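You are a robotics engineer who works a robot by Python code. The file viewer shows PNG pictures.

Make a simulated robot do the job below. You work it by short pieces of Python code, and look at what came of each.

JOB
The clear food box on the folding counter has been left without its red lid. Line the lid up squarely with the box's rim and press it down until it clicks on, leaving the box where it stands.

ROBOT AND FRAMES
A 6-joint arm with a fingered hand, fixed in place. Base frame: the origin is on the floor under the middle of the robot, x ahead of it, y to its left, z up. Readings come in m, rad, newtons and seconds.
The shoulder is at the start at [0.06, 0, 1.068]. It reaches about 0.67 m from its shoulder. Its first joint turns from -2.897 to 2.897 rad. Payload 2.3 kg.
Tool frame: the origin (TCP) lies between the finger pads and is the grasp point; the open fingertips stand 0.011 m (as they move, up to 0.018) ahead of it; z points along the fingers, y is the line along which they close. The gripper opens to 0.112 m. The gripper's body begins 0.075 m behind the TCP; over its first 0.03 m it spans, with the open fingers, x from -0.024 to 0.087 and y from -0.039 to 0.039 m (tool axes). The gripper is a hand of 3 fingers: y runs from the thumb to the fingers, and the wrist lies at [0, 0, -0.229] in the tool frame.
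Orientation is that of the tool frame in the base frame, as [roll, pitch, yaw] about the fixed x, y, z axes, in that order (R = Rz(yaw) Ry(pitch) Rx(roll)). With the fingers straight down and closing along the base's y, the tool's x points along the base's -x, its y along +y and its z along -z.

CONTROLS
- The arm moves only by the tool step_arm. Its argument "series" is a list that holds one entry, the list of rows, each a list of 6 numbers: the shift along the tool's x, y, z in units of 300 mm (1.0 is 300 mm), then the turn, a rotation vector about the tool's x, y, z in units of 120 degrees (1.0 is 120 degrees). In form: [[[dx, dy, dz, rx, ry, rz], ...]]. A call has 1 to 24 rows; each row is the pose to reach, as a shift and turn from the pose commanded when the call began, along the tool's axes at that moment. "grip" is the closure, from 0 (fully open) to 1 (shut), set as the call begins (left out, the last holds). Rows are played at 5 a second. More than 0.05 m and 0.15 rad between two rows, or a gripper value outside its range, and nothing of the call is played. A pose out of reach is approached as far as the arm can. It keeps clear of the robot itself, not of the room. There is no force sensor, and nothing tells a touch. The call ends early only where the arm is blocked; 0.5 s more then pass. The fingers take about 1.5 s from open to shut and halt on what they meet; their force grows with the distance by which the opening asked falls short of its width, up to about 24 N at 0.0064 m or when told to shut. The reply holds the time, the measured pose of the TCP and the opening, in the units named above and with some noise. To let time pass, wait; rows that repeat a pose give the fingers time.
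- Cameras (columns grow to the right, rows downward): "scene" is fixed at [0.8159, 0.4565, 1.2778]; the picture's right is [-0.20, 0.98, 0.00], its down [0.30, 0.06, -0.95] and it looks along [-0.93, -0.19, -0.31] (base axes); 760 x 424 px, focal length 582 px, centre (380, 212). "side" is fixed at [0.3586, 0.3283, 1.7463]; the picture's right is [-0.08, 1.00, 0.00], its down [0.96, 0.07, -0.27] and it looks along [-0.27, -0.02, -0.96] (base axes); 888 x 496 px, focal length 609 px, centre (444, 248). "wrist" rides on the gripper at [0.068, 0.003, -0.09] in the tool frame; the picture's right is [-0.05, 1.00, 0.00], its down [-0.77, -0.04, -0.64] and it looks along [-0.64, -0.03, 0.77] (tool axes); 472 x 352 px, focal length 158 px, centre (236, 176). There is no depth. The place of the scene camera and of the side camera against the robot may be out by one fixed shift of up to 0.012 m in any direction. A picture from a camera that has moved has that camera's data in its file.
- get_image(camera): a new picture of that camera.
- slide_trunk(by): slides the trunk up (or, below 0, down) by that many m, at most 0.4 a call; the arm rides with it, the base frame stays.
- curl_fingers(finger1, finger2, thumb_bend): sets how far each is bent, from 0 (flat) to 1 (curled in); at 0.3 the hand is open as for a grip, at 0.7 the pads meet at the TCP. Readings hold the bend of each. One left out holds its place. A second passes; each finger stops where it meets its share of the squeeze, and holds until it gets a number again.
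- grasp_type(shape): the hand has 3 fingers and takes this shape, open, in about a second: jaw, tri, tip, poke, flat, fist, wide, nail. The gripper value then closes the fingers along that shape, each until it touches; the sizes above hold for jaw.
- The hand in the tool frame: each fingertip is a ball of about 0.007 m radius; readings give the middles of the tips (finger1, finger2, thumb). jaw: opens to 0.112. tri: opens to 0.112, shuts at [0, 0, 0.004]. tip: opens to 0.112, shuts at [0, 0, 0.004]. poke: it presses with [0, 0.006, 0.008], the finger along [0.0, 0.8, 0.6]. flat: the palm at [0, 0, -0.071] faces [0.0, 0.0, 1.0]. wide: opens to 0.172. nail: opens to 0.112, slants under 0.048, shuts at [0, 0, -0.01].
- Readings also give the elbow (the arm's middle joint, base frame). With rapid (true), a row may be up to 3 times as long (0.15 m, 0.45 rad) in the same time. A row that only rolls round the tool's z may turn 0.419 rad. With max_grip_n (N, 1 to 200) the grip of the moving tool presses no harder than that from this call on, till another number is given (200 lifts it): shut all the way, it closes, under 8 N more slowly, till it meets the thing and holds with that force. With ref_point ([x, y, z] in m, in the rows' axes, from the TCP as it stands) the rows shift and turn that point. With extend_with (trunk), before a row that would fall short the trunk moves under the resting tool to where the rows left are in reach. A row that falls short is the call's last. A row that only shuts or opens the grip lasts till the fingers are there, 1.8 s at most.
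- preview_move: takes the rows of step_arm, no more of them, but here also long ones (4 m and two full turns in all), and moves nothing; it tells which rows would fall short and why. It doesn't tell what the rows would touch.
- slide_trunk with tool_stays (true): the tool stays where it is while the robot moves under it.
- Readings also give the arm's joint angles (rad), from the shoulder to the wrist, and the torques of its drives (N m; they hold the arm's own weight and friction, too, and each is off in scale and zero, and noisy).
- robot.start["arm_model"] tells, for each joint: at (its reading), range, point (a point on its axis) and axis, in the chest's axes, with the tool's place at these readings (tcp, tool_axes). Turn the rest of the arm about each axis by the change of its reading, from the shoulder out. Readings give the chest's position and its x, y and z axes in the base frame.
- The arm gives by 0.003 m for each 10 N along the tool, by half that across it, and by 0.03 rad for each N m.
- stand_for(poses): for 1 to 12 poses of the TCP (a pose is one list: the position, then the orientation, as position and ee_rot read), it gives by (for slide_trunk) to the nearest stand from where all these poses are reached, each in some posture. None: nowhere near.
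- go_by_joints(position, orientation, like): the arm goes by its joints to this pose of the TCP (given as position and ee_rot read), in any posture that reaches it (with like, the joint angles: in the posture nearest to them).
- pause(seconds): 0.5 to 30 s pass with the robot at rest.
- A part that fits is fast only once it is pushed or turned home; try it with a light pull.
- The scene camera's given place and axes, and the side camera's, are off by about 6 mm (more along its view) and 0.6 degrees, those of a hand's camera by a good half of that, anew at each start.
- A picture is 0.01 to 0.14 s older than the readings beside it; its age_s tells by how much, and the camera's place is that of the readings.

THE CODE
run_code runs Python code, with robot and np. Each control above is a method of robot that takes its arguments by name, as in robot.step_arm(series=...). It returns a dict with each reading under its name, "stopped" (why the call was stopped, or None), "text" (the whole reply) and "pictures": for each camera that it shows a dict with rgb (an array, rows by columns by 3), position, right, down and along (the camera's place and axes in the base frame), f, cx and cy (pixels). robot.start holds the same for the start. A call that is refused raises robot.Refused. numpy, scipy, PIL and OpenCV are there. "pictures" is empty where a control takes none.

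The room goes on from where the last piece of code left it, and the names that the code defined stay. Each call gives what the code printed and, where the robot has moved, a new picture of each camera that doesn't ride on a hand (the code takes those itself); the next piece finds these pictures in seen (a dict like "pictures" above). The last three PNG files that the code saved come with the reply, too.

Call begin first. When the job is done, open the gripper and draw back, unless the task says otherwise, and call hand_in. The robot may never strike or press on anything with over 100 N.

Request:
begin()

```text
The code runs in /workdir/runs/start0.
clock: 0.0
position: [-0.0384, 0.2894, 1.1509]
ee_rot: [3.14, -0.002, 3.14]
opening: 0.112
shape: jaw
bend: [0.3, 0.3, 0.3]
fingertips: [[0.0094, 0.0622, 0.0053], [-0.0098, 0.0621, 0.0054], [0.0001, -0.063, 0.0045]]
joint angles: [-1.894, 0.442, 0.0, 0.679, -1.161, 2.714, -0.836]
joint torques: [-0.14, -4.89, -0.16, -1.49, -0.01, 0.01, -0.04]
elbow: [0.0188, 0.1176, 1.2612]
trunk travel left (down, up): [-0.423, 0.167]
chest position: [-0.0009, 0.0023, 1.0682]
chest axes: [[1.0, -0.0004, 0.0015], [0.0004, 1.0, -0.0021], [-0.0015, 0.0021, 1.0]]
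at 0 s; pictures: scene, side
```

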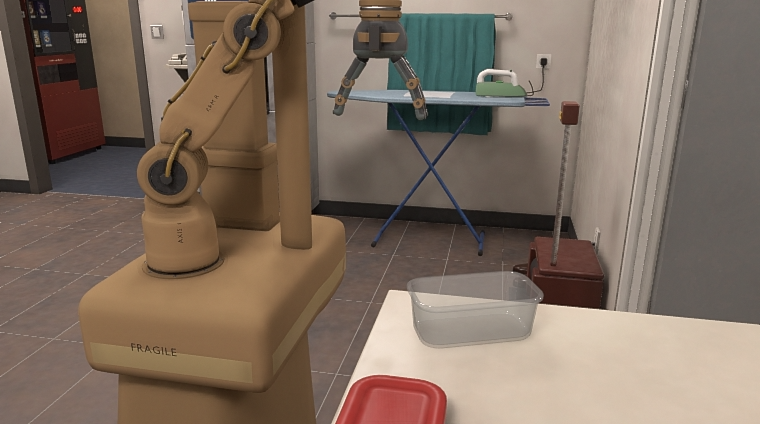

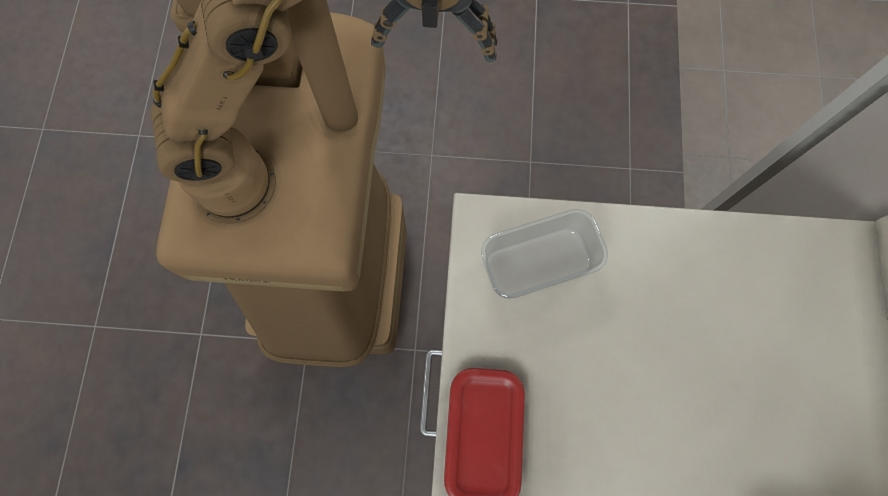

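```python
from PIL import Image
import json
print({k:v for k,v in robot.start.items() if k not in('pictures','text')})
for k,p in robot.start['pictures'].items():
    print(k,{a:b for a,b in p.items() if a!='rgb'})
w=robot.get_image(camera='wrist')
print(w['text'])
P=robot.start['pictures']
Image.fromarray(P['scene']['rgb'][240:424,310:600]).resize((1160,736),Image.BICUBIC).save('a.png')
Image.fromarray(P['side']['rgb'][180:496,400:650]).resize((1000,1264),Image.BICUBIC).save('b.png')
Image.fromarray(w['pictures']['wrist']['rgb']).resize((944,704),Image.BICUBIC).save('c.png')
```

```text
{'stopped': None, 'clock': 0.0, 'position': [-0.0384, 0.2894, 1.1509], 'ee_rot': [3.14, -0.002, 3.14], 'opening': 0.112, 'shape': 'jaw', 'bend': [0.3, 0.3, 0.3], 'fingertips': [[0.0094, 0.0622, 0.0053], [-0.0098, 0.0621, 0.0054], [0.0001, -0.063, 0.0045]], 'joint angles': [-1.894, 0.442, 0.0, 0.679, -1.161, 2.714, -0.836], 'joint torques': [-0.14, -4.89, -0.16, -1.49, -0.01, 0.01, -0.04], 'elbow': [0.0188, 0.1176, 1.2612], 'trunk travel left (down, up)': [-0.423, 0.167], 'chest position': [-0.0009, 0.0023, 1.0682], 'chest axes': [[1.0, -0.0004, 0.0015], [0.0004, 1.0, -0.0021], [-0.0015, 0.0021, 1.0]], 'arm_model': {'at': [-1.89403, 0.44192, 0.0, 0.67893, -1.15995, 2.71434, -0.83619], 'range': [[-2.86234, 2.86234], [-1.46608, 2.05949], [0.0, 0.0], [0.03491, 2.56563], [-2.86234, 2.86234], [-2.86234, 2.86234], [-3.00197, 3.00197]], 'point': [[0.0614, -0.0019, -0.1412], [0.0616, -0.0022, 0.0], [0.0524, 0.0255, 0.0621], [0.0222, 0.1158, 0.1943], [0.0071, 0.1611, 0.2508], [-0.0339, 0.2835, 0.3136], [-0.0342, 0.2839, 0.2436]], 'axis': [[-0.0015, 0.0021, -1.0], [-0.9482, -0.3177, 0.0007], [0.0, 0.0, 0.0], [-0.9482, -0.3177, 0.0007], [-0.2854, 0.8529, 0.4371], [-0.5815, 0.6456, -0.4951], [-0.0039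, 0.0044, -1.0]], 'slides': [False, False, False, False, False, False, False], 'tcp': [-0.0348, 0.2846, 0.0849], 'tool_axes': [[-1.0, 0.0014, 0.0039], [0.0014, 1.0, 0.0044], [-0.0039, 0.0044, -1.0]]}}
scene {'position': array([0.8159, 0.4565, 1.2778]), 'right': array([-0.1996,  0.9799,  0.    ]), 'down': array([ 0.2999,  0.0611, -0.952 ]), 'along': array([-0.9329, -0.19  , -0.3061]), 'f': 582.5, 'cx': 380.0, 'cy': 212.0, 'age_s': 0.034}
wrist {'position': array([-0.1063,  0.293 ,  1.2423]), 'right': array([ 4.830e-02,  9.988e-01, -4.000e-04]), 'down': array([ 0.7714, -0.0371,  0.6354]), 'along': array([ 0.6346, -0.0309, -0.7722]), 'f': 158.1, 'cx': 236.0, 'cy': 176.0, 'age_s': 0.038}
side {'position': array([0.3586, 0.3283, 1.7463]), 'right': array([-0.0778,  0.997 ,  0.    ]), 'down': array([ 0.959 ,  0.0748, -0.2733]), 'along': array([-0.2724, -0.0213, -0.9619]), 'f': 608.7, 'cx': 444.0, 'cy': 248.0, 'age_s': 0.036}
taken
at 0 s; pictures: a.png, b.png, c.png
```

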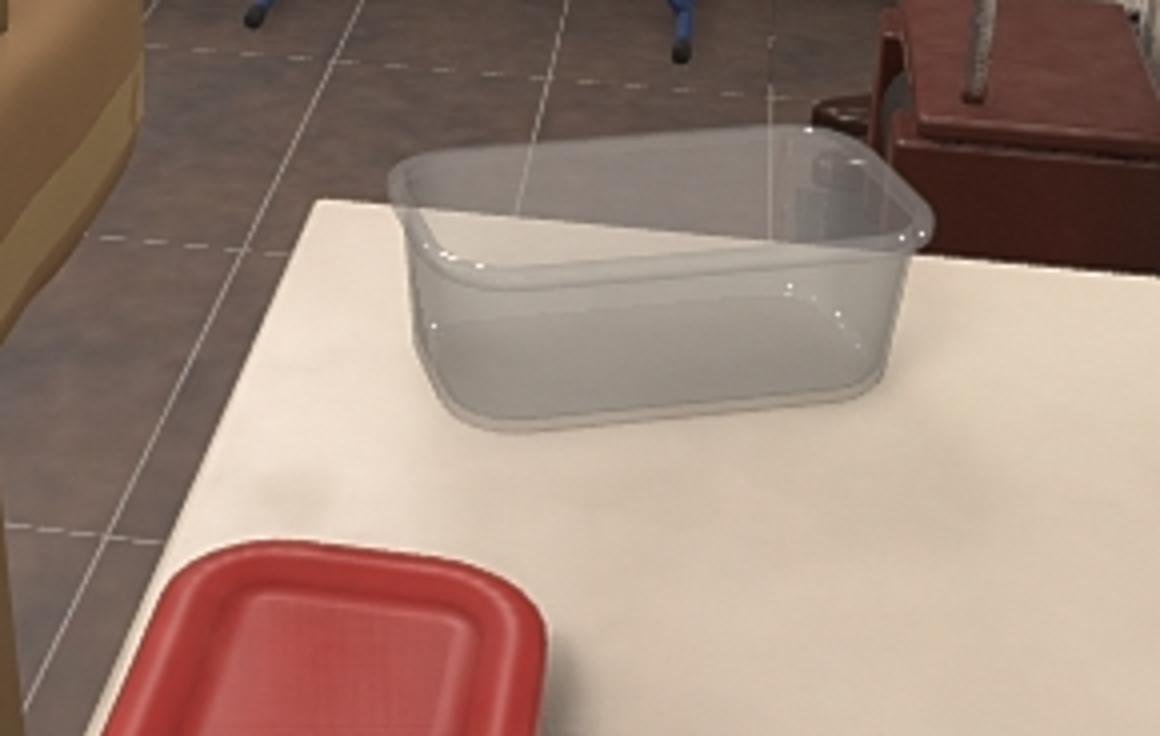

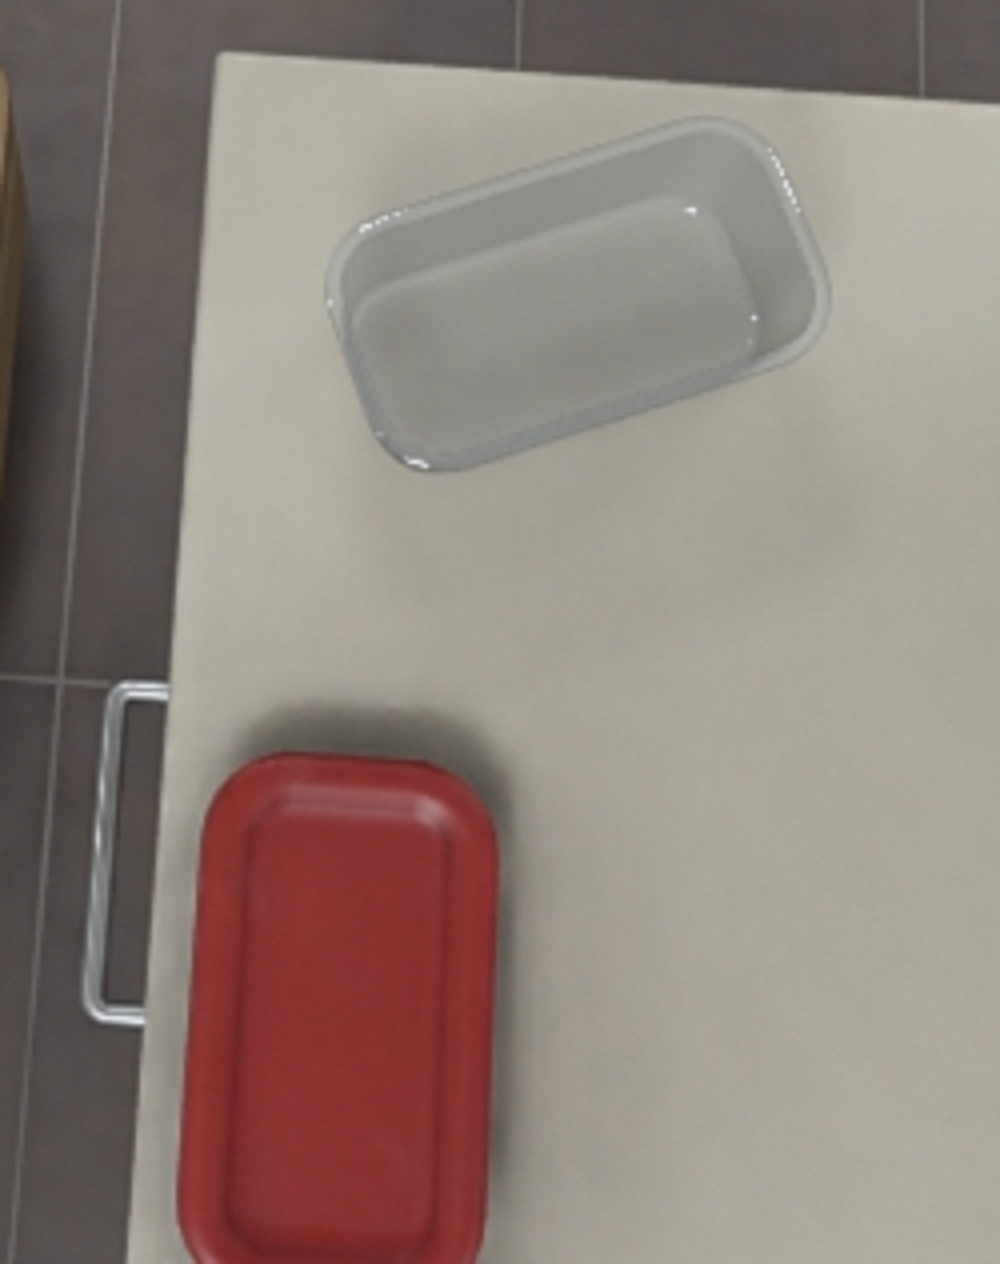

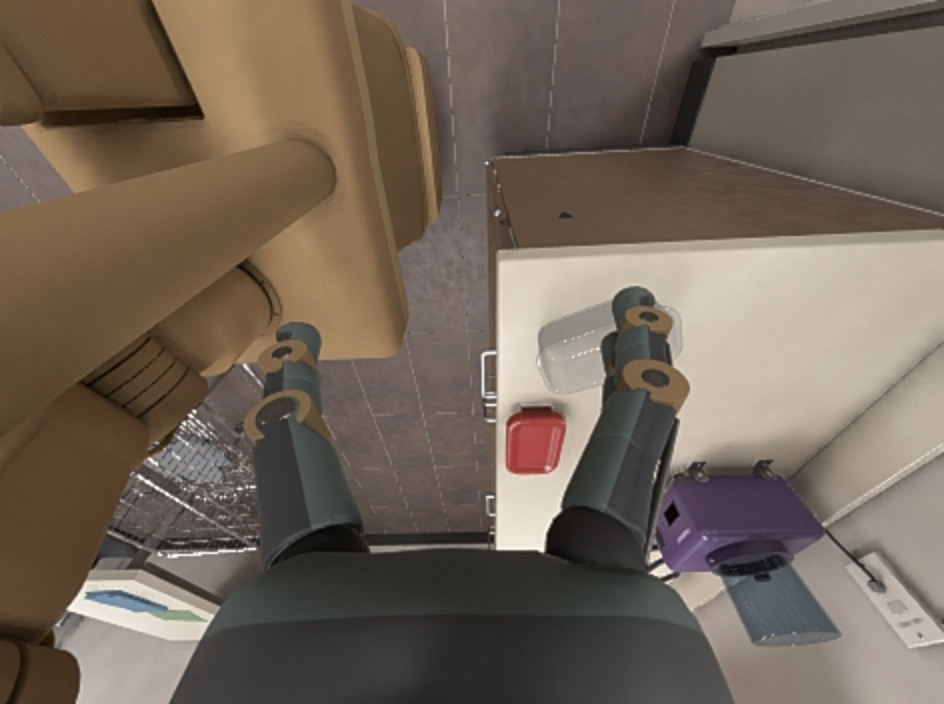

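```python
from scipy.spatial.transform import Rotation as Rot
def ray(p,u,v):
    d=p['along']+p['right']*(u-p['cx'])/p['f']+p['down']*(v-p['cy'])/p['f']
    return np.array(p['position']),d/np.linalg.norm(d)
def tri(*obs):
    A=np.zeros((3,3));b=np.zeros(3)
    rs=[ray(*o) for o in obs]
    for o,d in rs:
        M=np.eye(3)-np.outer(d,d);A+=M;b+=M@o
    x=np.linalg.solve(A,b)
    return x,[float(np.linalg.norm(np.cross(x-o,d))) for o,d in rs]
def onz(p,u,v,z):
    o,d=ray(p,u,v);return o+d*(z-o[2])/d[2]
def proj(p,X):
    X=np.atleast_2d(X)-p['position']
    z=X@p['along']
    return np.stack([p['cx']+p['f']*(X@p['right'])/z,p['cy']+p['f']*(X@p['down'])/z],-1)
def crop(p,x0,y0,x1,y1,s,name):
    Image.fromarray(p['rgb'][y0:y1,x0:x1]).resize(((x1-x0)*s,(y1-y0)*s),Image.BICUBIC).save(name)
np.set_printoptions(precision=4,suppress=True)
W0=w['pictures']['wrist']
print(tri((P['scene'],389,290),(P['side'],454.5,193.3),(W0,249,125.5)))
print(tri((P['scene'],389,290),(P['side'],454.5,193.3)))
for z in (0.85,0.9,0.92,0.95):
  print(z,[onz(P['side'],u,v,z) for u,v in [(544,253),(485,434),(448,434),(523,434)]])
  print(z,[onz(P['scene'],u,v,z) for u,v in [(475,291),(405,378)]])
crop(W0,230,130,360,260,8,'a.png')
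```

```text
(array([0.0328, 0.3149, 0.8986]), [0.004046796950505165, 0.0036355063270854756, 0.0009088946485408126])
(array([0.0347, 0.3149, 0.9003]), [0.0037180747242346844, 0.00371807472423473])
0.85 [array([0.1008, 0.4613, 0.85  ]), array([0.3718, 0.3872, 0.85  ]), array([0.3759, 0.3353, 0.85  ]), array([0.3676, 0.4406, 0.85  ])]
0.85 [array([-0.0931,  0.435 ,  0.85  ]), array([0.1817, 0.3598, 0.85  ])]
0.9 [array([0.1152, 0.4539, 0.9   ]), array([0.3711, 0.3839, 0.9   ]), array([0.3749, 0.3349, 0.9   ]), array([0.3671, 0.4343, 0.9   ])]
0.9 [array([0.0131, 0.4375, 0.9   ]), array([0.2558, 0.3711, 0.9   ])]
0.92 [array([0.1209, 0.4509, 0.92  ]), array([0.3708, 0.3826, 0.92  ]), array([0.3745, 0.3347, 0.92  ]), array([0.3669, 0.4318, 0.92  ])]
0.92 [array([0.0556, 0.4385, 0.92  ]), array([0.2855, 0.3756, 0.92  ])]
0.95 [array([0.1296, 0.4465, 0.95  ]), array([0.3703, 0.3806, 0.95  ]), array([0.3739, 0.3345, 0.95  ]), array([0.3666, 0.428 , 0.95  ])]
0.95 [array([0.1194, 0.44  , 0.95  ]), array([0.3299, 0.3824, 0.95  ])]
at 0 s; pictures: a.png
```

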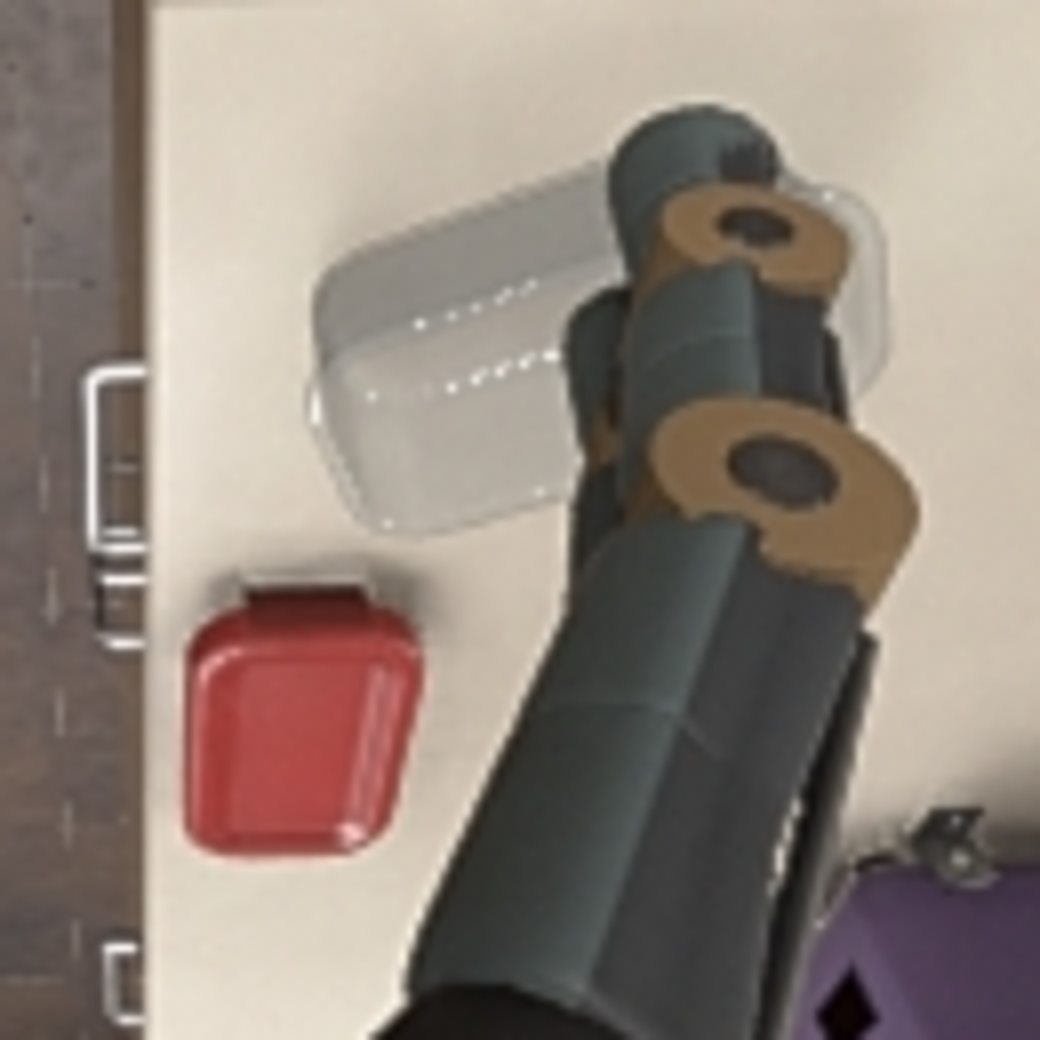

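```python
print([onz(W0,u,v,0.9) for u,v in [(350,236),(383,234)]])
def Rm(e): return Rot.from_euler('xyz',e).as_matrix()
S={'p':np.array(robot.start['position']),'R':Rm(robot.start['ee_rot'])}
LOG=[]
def Rdown(yaw_deg=0,tilt_deg=0):
    # yaw about base z from the start orientation; tilt about tool y
    return Rot.from_euler('z',yaw_deg,degrees=True).as_matrix()@np.diag([-1.,1,-1])@Rot.from_euler('y',tilt_deg,degrees=True).as_matrix()
def rows_to(p,R,step=0.03,astep=0.12,hold=0):
    dp=S['R'].T@(np.array(p)-S['p']); rv=Rot.from_matrix(S['R'].T@R).as_rotvec()
    n=max(1,int(np.ceil(np.linalg.norm(dp)/step)),int(np.ceil(np.linalg.norm(rv)/astep)))
    rows=[list(dp*k/n/0.3)+list(rv*k/n/np.radians(120)) for k in range(1,n+1)]
    return rows+[rows[-1]]*hold
def show(r):
    print('t',r['clock'],'pos',r['position'],'rot',r['ee_rot'],'open',r['opening'],'stopped',r['stopped'])
    print('   q',r['joint angles'],'tau',r['joint torques'])
def move(p=None,R=None,step=0.03,astep=0.12,hold=0,quiet=False,**kw):
    p=S['p'].copy() if p is None else np.array(p,float); R=S['R'].copy() if R is None else R
    rows=rows_to(p,R,step,astep,hold)
    if len(rows)>24:
        pm=(S['p']+p)/2; Rmid=S['R']@Rot.from_rotvec(Rot.from_matrix(S['R'].T@R).as_rotvec()/2).as_matrix()
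        r=move(pm,Rmid,step,astep,0,True,**kw)
        if r['stopped']: return r
        return move(p,R,step,astep,hold,quiet,**kw)
    r=robot.step_arm(series=[[[float(x) for x in row] for row in rows]],**kw)
    S['p']=p;S['R']=R;LOG.append(r)
    if r['stopped']:
        print('STOPPED',r['text']); S['p']=np.array(r['position']);S['R']=Rm(r['ee_rot'])
    if not quiet: show(r)
    return r
def prev(p,R):
    dp=S['R'].T@(np.array(p)-S['p']); rv=Rot.from_matrix(S['R'].T@R).as_rotvec()
    return robot.preview_move(series=[[[float(x) for x in list(dp/0.3)+list(rv/np.radians(120))]]])['text']
def wrist(name=None,s=3):
    p=robot.get_image(camera='wrist')['pictures']['wrist']
    if name: Image.fromarray(p['rgb']).resize((472*s,352*s),Image.BICUBIC).save(name)
    return p
print(prev([0.13,0.44,1.10],Rdown(0)))
print(prev([0.37,0.38,1.10],Rdown(0)))
print(prev([0.37,0.38,0.93],Rdown(0)))
print(prev([0.13,0.44,0.96],Rdown(-70)))
print(prev([0.13,0.44,0.96],Rdown(110)))
```

```text
[array([0.5135, 0.728 , 0.9   ]), array([0.5044, 0.854 , 0.9   ])]
would fall short: row 1 (row 1: joint 5 at its end (1 is at the shoulder); short by 0.184 m and 0.0 rad; no clear posture reaches the last pose from here; it does with the tool turned by [0.524, 0.0, 0.0] rad about the base axes; with extend_with the robot looks for a place from which the rows are in reach)
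fingertips at the last pose, as now bent (base frame): [[0.121, 0.5, 1.095], [0.141, 0.5, 1.095], [0.131, 0.375, 1.096]]
would fall short: row 1 (row 1: joint 5 at its end (1 is at the shoulder); short by 0.236 m and 0.0 rad; no clear posture reaches the last pose from here; with extend_with the robot looks for a place from which the rows are in reach)
fingertips at the last pose, as now bent (base frame): [[0.361, 0.441, 1.095], [0.381, 0.441, 1.095], [0.371, 0.316, 1.097]]
would fall short: row 1 (row 1: the arm is stretched; short by 0.101 m and 0.0 rad; no clear posture reaches the last pose from here; it does with the tool turned by [0.524, 0.0, 0.0] rad about the base axes; with extend_with the robot looks for a place from which the rows are in reach)
fingertips at the last pose, as now bent (base frame): [[0.361, 0.44, 0.925], [0.381, 0.44, 0.925], [0.371, 0.315, 0.927]]
would fall short: row 1 (row 1: the arm is stretched; short by 0.04 m and 0.157 rad; the last pose is in reach with the trunk moved by 0.1 m; with extend_with the robot looks for a place from which the rows are in reach)
fingertips at the last pose, as now bent (base frame): [[0.186, 0.469, 0.955], [0.193, 0.45, 0.955], [0.072, 0.417, 0.956]]
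would fall short: row 1 (row 1: the arm is stretched; short by 0.039 m and 0.244 rad; the last pose is in reach with the trunk moved by 0.1 m; with extend_with the robot looks for a place from which the rows are in reach)
fingertips at the last pose, as now bent (base frame): [[0.077, 0.408, 0.955], [0.07, 0.427, 0.955], [0.191, 0.46, 0.956]]
at 0 s; pictures: scene, side
```

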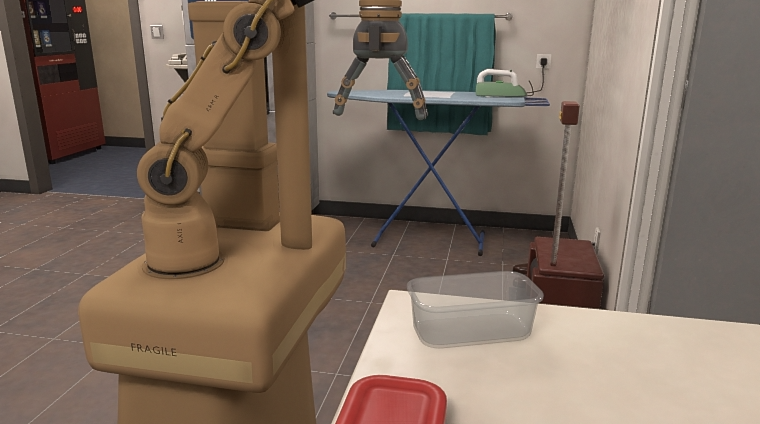

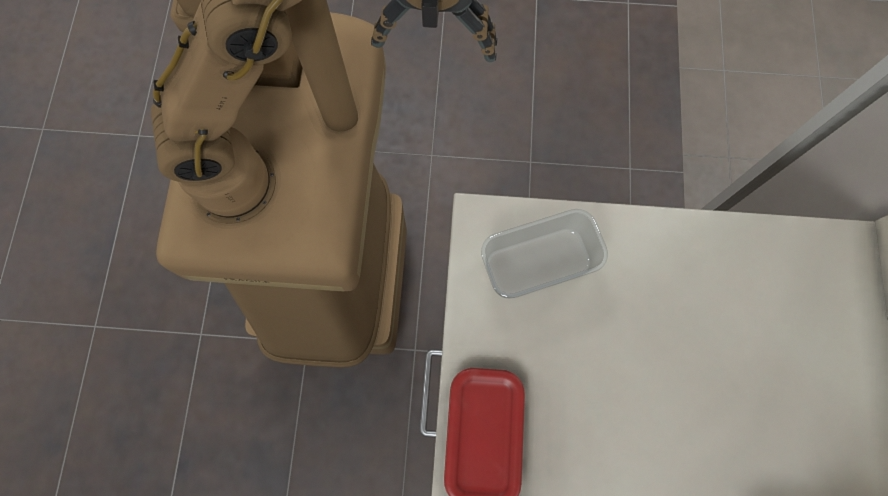

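```python
def eul(R): return [float(x) for x in Rot.from_matrix(R).as_euler('xyz')]
def pose(p,R): return [float(x) for x in p]+eul(R)
print(Rdown(0,20)[:,2], Rdown(0,-20)[:,2])
for t in (-10,-15,-20,-25,-30,-35):
  for x in (0.33,0.35,0.37):
    r=robot.stand_for(poses=[pose([x,0.38,0.93],Rdown(0,t)),pose([x,0.38,1.0],Rdown(0,t))])
    print(t,x,r['text'])
def avg(cam,n=6):
    ps=[robot.get_image(camera=cam)['pictures'][cam] for i in range(n)]
    p=dict(ps[-1]); p['f32']=np.mean([q['rgb'].astype(np.float32) for q in ps],0); p['rgb']=p['f32'].round().astype(np.uint8)
    for k in ('position','right','down','along'): p[k]=np.mean([q[k] for q in ps],0)
    return p
SC0=avg('scene');SD0=avg('side')
crop(SC0,395,260,555,360,8,'a.png');crop(SD0,470,200,620,310,8,'b.png')
```

```text
[-0.342   0.     -0.9397] [ 0.342   0.     -0.9397]
-10 0.33 by: None
-10 0.35 by: None
-10 0.37 by: None
-15 0.33 by: None
-15 0.35 by: None
-15 0.37 by: None
-20 0.33 by: None
-20 0.35 by: None
-20 0.37 by: None
-25 0.33 by: 0.1
-25 0.35 by: None
-25 0.37 by: None
-30 0.33 by: 0.1
-30 0.35 by: 0.1
-30 0.37 by: None
-35 0.33 by: 0.1
-35 0.35 by: 0.1
-35 0.37 by: None
at 0 s; pictures: scene, side, a.png, b.png
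```

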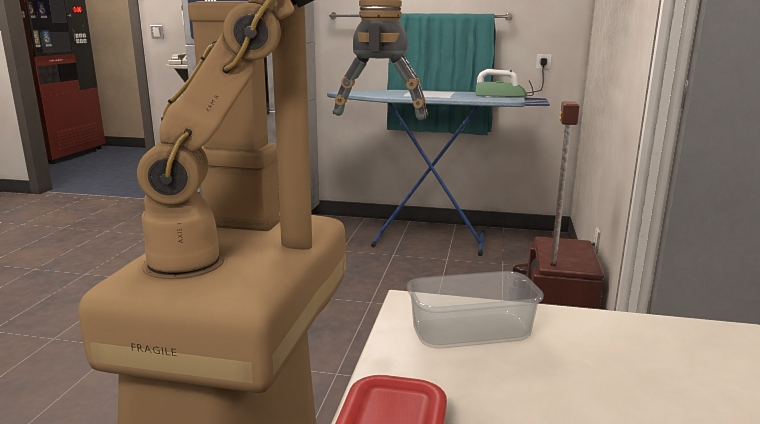

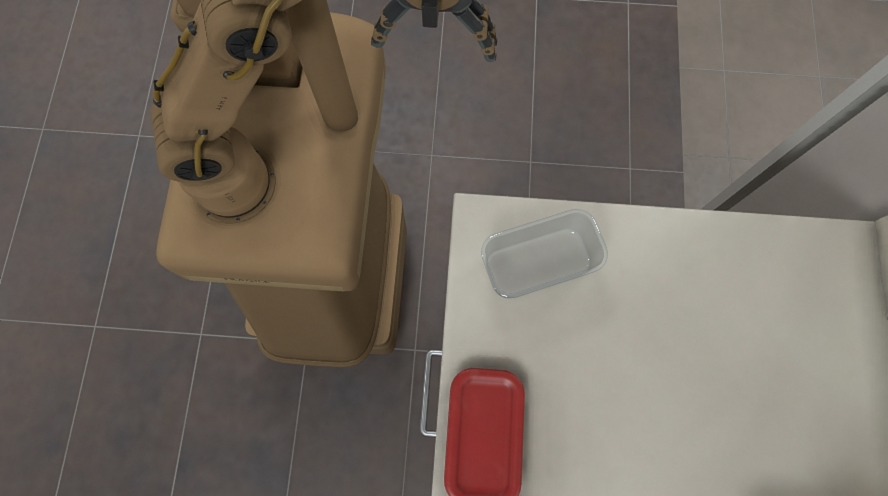

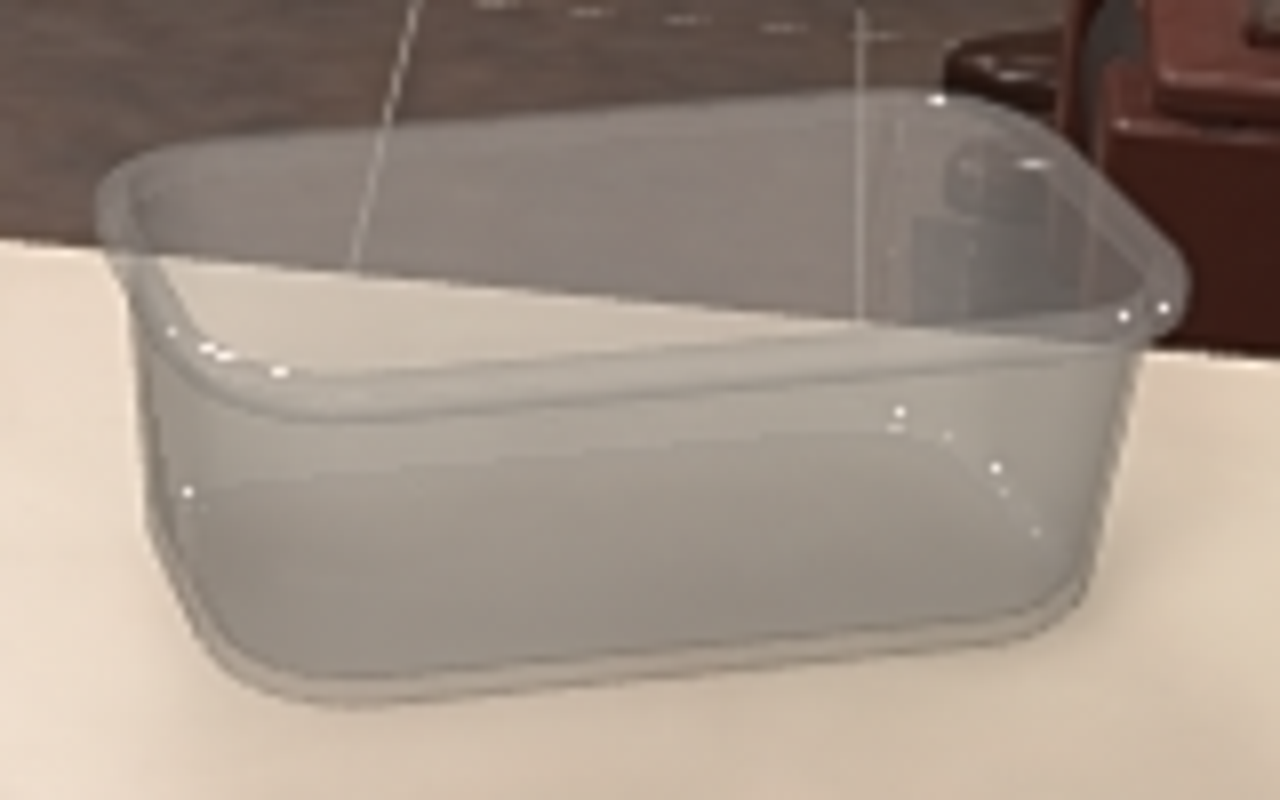

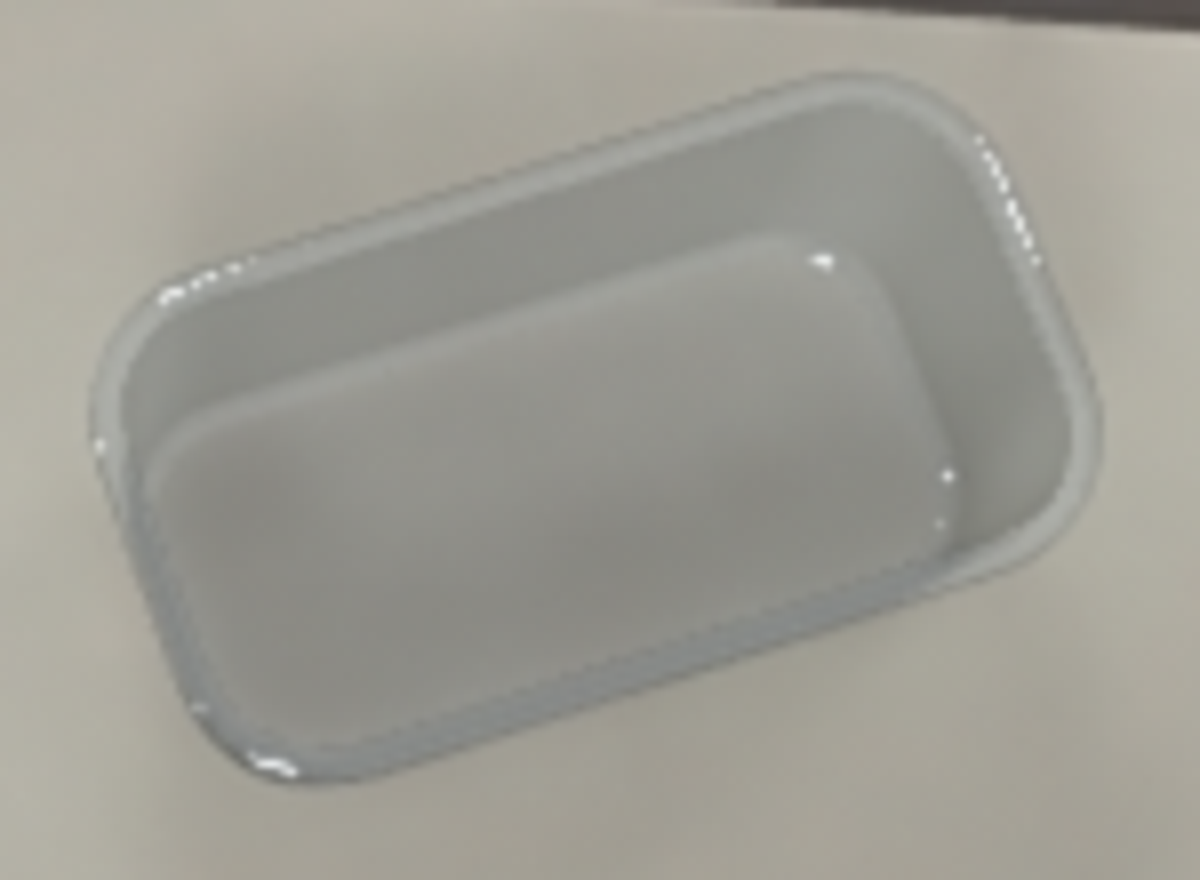

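```python
from scipy.optimize import least_squares
def rr(L,W,r,n=12,m=10):
    pts=[]
    cs=[(L/2-r,W/2-r,0),(-L/2+r,W/2-r,90),(-L/2+r,-W/2+r,180),(L/2-r,-W/2+r,270)]
    for i,(x,y,a) in enumerate(cs):
        t=np.radians(a+np.linspace(0,90,n))
        arc=np.stack([x+r*np.cos(t),y+r*np.sin(t)],-1); pts.append(arc)
        x2,y2,a2=cs[(i+1)%4]; nx=np.array([x2+r*np.cos(np.radians(a2)),y2+r*np.sin(np.radians(a2))])
        pts.append(np.linspace(arc[-1],nx,m+2)[1:-1])
    return np.concatenate(pts)
def rr3(c,yaw,L,W,r,**k):
    q=rr(L,W,r,**k); q=np.c_[q,np.zeros(len(q))]
    return q@Rot.from_euler('z',yaw).as_matrix().T+c
def sdist(poly,pts):
    a=poly;b=np.roll(poly,-1,0);ab=b-a
    ap=pts[:,None]-a[None]
    t=np.clip((ap*ab).sum(-1)/((ab*ab).sum(-1)+1e-12),0,1)
    d=ap-t[...,None]*ab; n=np.linalg.norm(d,axis=-1); i=n.argmin(1); j=np.arange(len(pts))
    area=np.sum(a[:,0]*b[:,1]-a[:,1]*b[:,0])
    cr=ab[i,0]*d[j,i,1]-ab[i,1]*d[j,i,0]
    return -np.sign(cr)*np.sign(area)*n[j,i]
sdp=np.array([(90,420),(110,340),(160,288),(400,205),(600,140),(800,77),(860,70),(940,95),(1000,160),(1050,270),(1095,380),(1103,440),(1080,515),(1020,570),(800,645),(600,712),(400,775),(320,788),(240,765),(190,715),(140,590),(100,480)])/8+(470,200)
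scp=np.array([(97,205),(130,160),(250,133),(500,113),(750,97),(890,88),(1000,100),(1070,145),(1140,215),(1190,275),(1150,337),(1000,365),(700,392),(400,420),(300,420),(200,385),(130,290)])/8+(395,260)
def res(x,cams):
    X=rr3(x[:3],x[3],x[4],x[5],x[6]);o=[]
    for c,pts in cams:
        dist=np.linalg.norm(x[:3]-c['position'])
        o.append(sdist(proj(c,X),pts)-0.0025*c['f']/dist)
    return np.concatenate(o)
f=least_squares(res,[0.125,0.445,0.955,1.93,0.155,0.09,0.02],args=([(SD0,sdp),(SC0,scp)],));print(f.x,np.degrees(f.x[3]),np.std(f.fun))
for c in [(SD0,sdp),(SC0,scp)]:
  for z in (0.95,0.955,0.96):
    g=least_squares(lambda y:res(np.r_[y[:2],z,y[2:]],[c]),np.delete(f.x,2));print(z,g.x,np.degrees(g.x[2]),np.std(g.fun))
r=robot.slide_trunk(by=0.1);print(r['text'])
S['p']=S['p']+[0,0,0.1]
```

```text
[0.1315 0.4439 0.9567 1.9672 0.1599 0.088  0.0235] 112.70985420744253 1.527481691158652
0.95 [0.1293 0.4471 1.9706 0.1614 0.0887 0.0258] 112.90801172446638 0.14310558756876557
0.955 [0.1307 0.4464 1.9706 0.1603 0.0881 0.0256] 112.90777237533443 0.1430069731182746
0.96 [0.1321 0.4457 1.9706 0.1593 0.0875 0.0255] 112.90752891314158 0.142907231903686
0.95 [0.1174 0.439  1.961  0.1634 0.0937 0.0261] 112.35424233756207 0.24814814449544356
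0.955 [0.1281 0.4392 1.9609 0.1608 0.0921 0.0256] 112.34865321789822 0.24589639017845094
0.96 [0.1387 0.4395 1.9608 0.1582 0.0905 0.0251] 112.3428436949854 0.24363212420625086
clock: 1.7
position: [-0.038, 0.2896, 1.2515]
ee_rot: [-3.141, 0.0, 3.14]
opening: 0.112
shape: jaw
bend: [0.3, 0.3, 0.3]
fingertips: [[0.0094, 0.0622, 0.0053], [-0.0098, 0.0621, 0.0054], [0.0001, -0.063, 0.0045]]
joint angles: [-1.894, 0.443, 0.0, 0.679, -1.162, 2.716, -0.838]
joint torques: [-0.16, -5.32, -0.13, -1.62, -0.02, 0.07, -0.08]
elbow: [0.0198, 0.1181, 1.3631]
trunk travel left (down, up): [-0.523, 0.067]
chest position: [-0.0024, 0.0014, 1.1687]
chest axes: [[1.0, 0.0, 0.0015], [0.0, 1.0, -0.0022], [-0.0015, 0.0022, 1.0]]
at 2 s; pictures: scene, side
```

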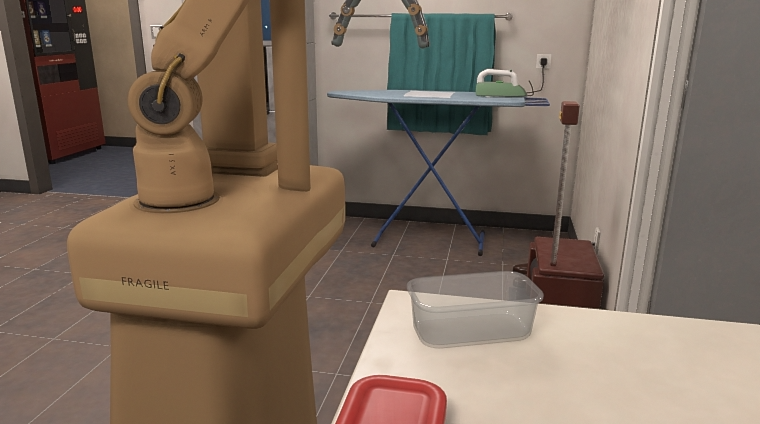

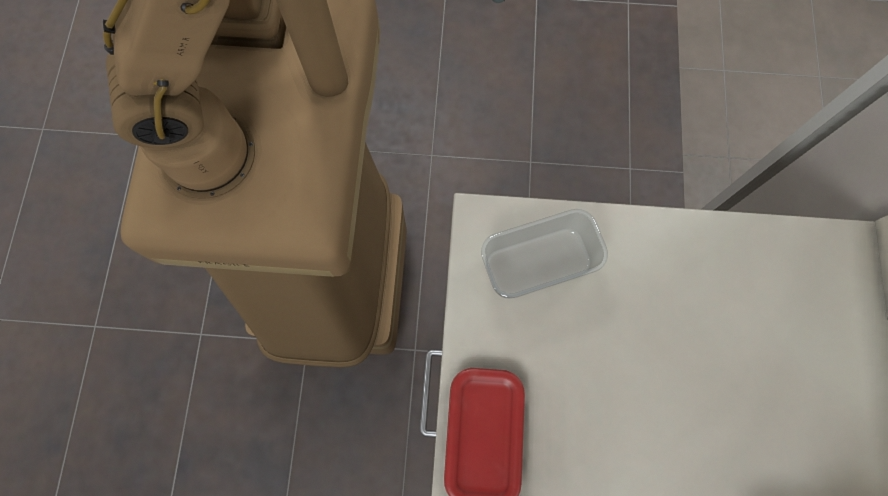

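```python
AM=robot.start['arm_model']
q0=np.array(AM['at']);RNG=np.array(AM['range']);PT=np.array(AM['point']);AX=np.array(AM['axis'])
TA=np.array(AM['tool_axes']).T
def fk(q,chest=np.array([-0.002,0.0018,1.1687])):
    R=np.eye(3);t=np.zeros(3)
    for i in range(7):
        if i==2: continue
        Ri=Rot.from_rotvec(AX[i]/np.linalg.norm(AX[i])*(q[i]-q0[i])).as_matrix()
        t=t+R@(PT[i]-Ri@PT[i]);R=R@Ri
    Rc=Rot.from_rotvec([-0.0021,-0.0015,0]).as_matrix().T
    Rc=np.array([[1.0, 0.0, 0.0015], [0.0, 1.0, -0.0022], [-0.0015, 0.0022, 1.0]]).T
    return chest+Rc@(R@np.array(AM['tcp'])+t),Rc@R@TA
idx=[0,1,3,4,5,6]
def ik(p,R,qi,cz=1.1687):
    def f(x):
        q=np.zeros(7);q[idx]=x;pp,RR=fk(q,np.array([-0.002,0.0018,cz]))
        return np.r_[pp-p,0.2*Rot.from_matrix(RR@R.T).as_rotvec()]
    x0=np.clip(np.array(qi)[idx],RNG[idx,0]+1e-3,RNG[idx,1]-1e-3)
    s=least_squares(f,x0,bounds=(RNG[idx,0],RNG[idx,1]),max_nfev=60)
    q=np.zeros(7);q[idx]=s.x
    return q,np.linalg.norm(s.fun)
def path(ps,qi,cz=1.1687,n=6):
    q=np.array(qi)
    for (p0,R0),(p1,R1) in zip(ps[:-1],ps[1:]):
        worst=0
        for k in range(1,n+1):
            p=np.array(p0)+(np.array(p1)-np.array(p0))*k/n;R=R0@Rot.from_rotvec(Rot.from_matrix(R0.T@R1).as_rotvec()*k/n).as_matrix()
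            q,e=ik(p,R,q,cz);worst=max(worst,e)
        print(np.round(p1,3),np.round(q,2),'err %.4f worst %.4f'%(e,worst))
    return q
print(fk(r['joint angles']))
qc=r['joint angles']
for t in (-20,-25,-30,-35):
  print(t)
  path([(S['p'],S['R']),([0.12,0.36,1.1],Rdown(0,t)),([0.36,0.38,1.0],Rdown(0,t)),([0.36,0.38,0.93],Rdown(0,t)),([0.36,0.38,1.0],Rdown(0,t)),([0.13,0.44,1.02],Rdown(112,t)),([0.13,0.44,0.955],Rdown(112,t))],qc)
```

```text
(array([-0.0368,  0.2866,  1.2526]), array([[-1.    ,  0.0013, -0.0014],
       [ 0.0013,  1.    ,  0.0007],
       [ 0.0013,  0.0007, -1.    ]]))
-20
[0.12 0.36 1.1 ] [-1.62  0.57  0.    1.28 -0.83  1.58 -0.32] err 0.0000 worst 0.0000
[0.36 0.38 1.  ] [-1.04  1.27  0.    0.42 -0.76  1.53 -0.92] err 0.0000 worst 0.0000
[0.36 0.38 0.93] [-1.04  1.38  0.    0.5  -0.7   1.29 -0.76] err 0.0000 worst 0.0000
[0.36 0.38 1.  ] [-1.04  1.27  0.    0.42 -0.76  1.53 -0.92] err 0.0000 worst 0.0000
[0.13 0.44 1.02] [-1.31  0.78  0.    1.3   0.04  0.94 -2.64] err 0.0000 worst 0.0000
[0.13  0.44  0.955] [-1.31  0.92  0.    1.35  0.18  0.72 -2.68] err 0.0000 worst 0.0000
-25
[0.12 0.36 1.1 ] [-1.67  0.59  0.    1.29 -0.92  1.59 -0.25] err 0.0000 worst 0.0000
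[0.36 0.38 1.  ] [-1.08  1.14  0.    0.71 -0.8   1.31 -0.7 ] err 0.0000 worst 0.0000
[0.36 0.38 0.93] [-1.08  1.3   0.    0.73 -0.78  1.12 -0.55] err 0.0000 worst 0.0000
[0.36 0.38 1.  ] [-1.08  1.14  0.    0.71 -0.8   1.31 -0.7 ] err 0.0000 worst 0.0000
[0.13 0.44 1.02] [-1.28  0.73  0.    1.43  0.23  0.79 -2.76] err 0.0000 worst 0.0000
[0.13  0.44  0.955] [-1.28  0.89  0.    1.47  0.43  0.59 -2.87] err 0.0000 worst 0.0000
-30
[0.12 0.36 1.1 ] [-1.72  0.61  0.    1.3  -1.01  1.62 -0.18] err 0.0000 worst 0.0000
[0.36 0.38 1.  ] [-1.12  1.08  0.    0.87 -0.88  1.19 -0.52] err 0.0000 worst 0.0000
[0.36 0.38 0.93] [-1.12  1.26  0.    0.85 -0.9   1.03 -0.37] err 0.0000 worst 0.0000
[0.36 0.38 1.  ] [-1.12  1.08  0.    0.87 -0.88  1.19 -0.52] err 0.0000 worst 0.0000
[0.13 0.44 1.02] [-1.24  0.69  0.    1.55  0.46  0.68 -2.94] err 0.0000 worst 0.0000
[0.13  0.44  0.955] [-1.26  0.87  0.    1.53  0.6   0.53 -3.  ] err 0.0078 worst 0.0078
-35
[0.12 0.36 1.1 ] [-1.76  0.63  0.    1.31 -1.11  1.65 -0.13] err 0.0000 worst 0.0000
[0.36 0.38 1.  ] [-1.15  1.06  0.    0.98 -1.    1.12 -0.36] err 0.0000 worst 0.0000
[0.36 0.38 0.93] [-1.15  1.24  0.    0.94 -1.04  0.99 -0.19] err 0.0000 worst 0.0000
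[0.36 0.38 1.  ] [-1.15  1.06  0.    0.98 -1.    1.12 -0.36] err 0.0000 worst 0.0000
[0.13 0.44 1.02] [-1.21  0.67  0.    1.65 -2.09 -0.6   0.26] err 0.0000 worst 0.0000
[0.13  0.44  0.955] [-1.21  0.86  0.    1.66 -1.79 -0.49 -0.15] err 0.0000 worst 0.0000
at 2 s; pictures: none, as the robot has not moved
```

```python
print(prev([0.06,0.40,1.10],Rdown(0,0)))
print(prev([0.36,0.38,0.93],Rdown(0,-25)))
print(prev([0.36,0.38,0.93],Rdown(0,-20)))
r=move([0.03,0.38,1.12],Rdown(0,0),hold=1)
V=[]
def view(name=None,n=3):
    p=avg('wrist',n); p['cmd']=(S['p'].copy(),S['R'].copy()); p['meas']=(np.array(LOG[-1]['position']),Rm(LOG[-1]['ee_rot'])); V.append(p)
    if name: Image.fromarray(p['rgb']).resize((472*3,352*3),Image.BICUBIC).save(name)
    return p
view('a.png');
```

```text
every row is in reach
fingertips at the last pose, as now bent (base frame): [[0.051, 0.46, 1.095], [0.071, 0.46, 1.095], [0.061, 0.335, 1.096]]
every row is in reach
fingertips at the last pose, as now bent (base frame): [[0.354, 0.44, 0.922], [0.373, 0.44, 0.93], [0.363, 0.315, 0.927]]
every row is in reach
fingertips at the last pose, as now bent (base frame): [[0.354, 0.44, 0.922], [0.373, 0.44, 0.929], [0.363, 0.315, 0.927]]
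t 4.2 pos [0.0315, 0.379, 1.1212] rot [-3.141, 0.0, 3.14] open 0.112 stopped None
   q [-1.644, 0.663, 0.0, 0.96, -0.578, 1.838, -0.504] tau [0.08, -6.2, -0.24, -2.2, 0.03, 0.06, -0.05]
at 4 s; pictures: scene, side, a.png
```

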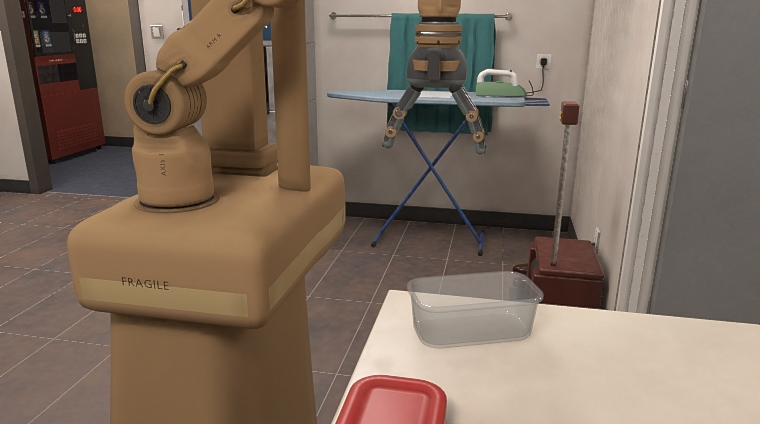

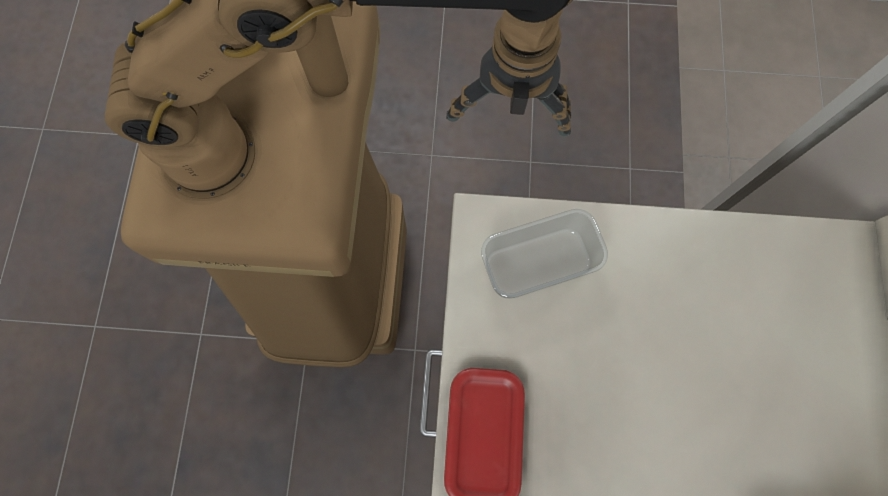

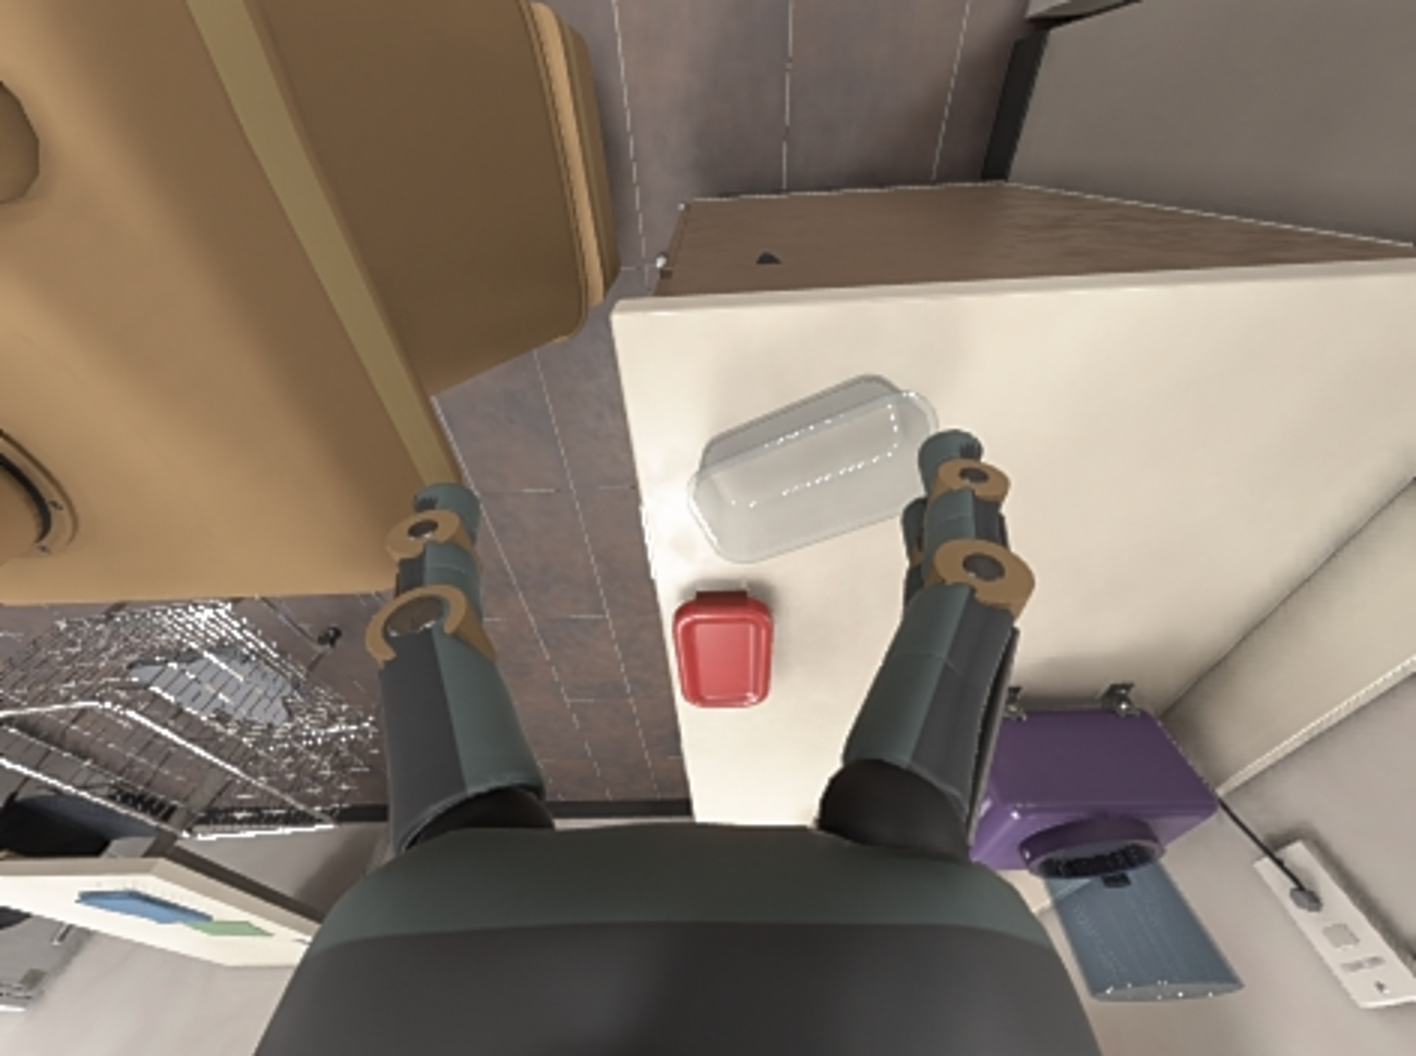

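```python
for p,R in [([0.10,0.42,1.04],Rdown(20,-5)),([0.14,0.42,1.04],Rdown(65,-10)),([0.135,0.43,1.02],Rdown(112,-20))]:
    print(prev(p,R).split('\n')[0])
r=move([0.10,0.42,1.04],Rdown(20,-5),hold=2); view('a.png')
r=move([0.14,0.42,1.04],Rdown(65,-10),hold=2); view('b.png')
r=move([0.135,0.43,1.02],Rdown(112,-20),hold=2); view('c.png');
```

```text
every row is in reach
every row is in reach
every row is in reach
t 5.6 pos [0.1003, 0.4178, 1.0409] rot [-3.136, 0.085, -2.787] open 0.112 stopped None
   q [-1.511, 0.892, 0.0, 0.911, -0.539, 1.555, -0.85] tau [-0.44, -7.3, -0.22, -1.7, -0.08, -0.1, -0.03]
t 7.4 pos [0.1409, 0.4183, 1.0406] rot [-3.142, 0.175, -2.005] open 0.112 stopped None
   q [-1.398, 0.745, 0.0, 1.201, -0.382, 1.203, -1.616] tau [-0.25, -6.29, -0.31, -2.02, -0.06, -0.09, -0.01]
t 9.3 pos [0.1351, 0.4279, 1.0205] rot [3.141, 0.35, -1.186] open 0.112 stopped None
   q [-1.276, 0.717, 0.0, 1.408, 0.084, 0.888, -2.686] tau [-0.25, -6.75, -0.23, -1.75, 0.02, -0.1, -0.02]
at 9 s; pictures: scene, side, a.png, b.png, c.png
```

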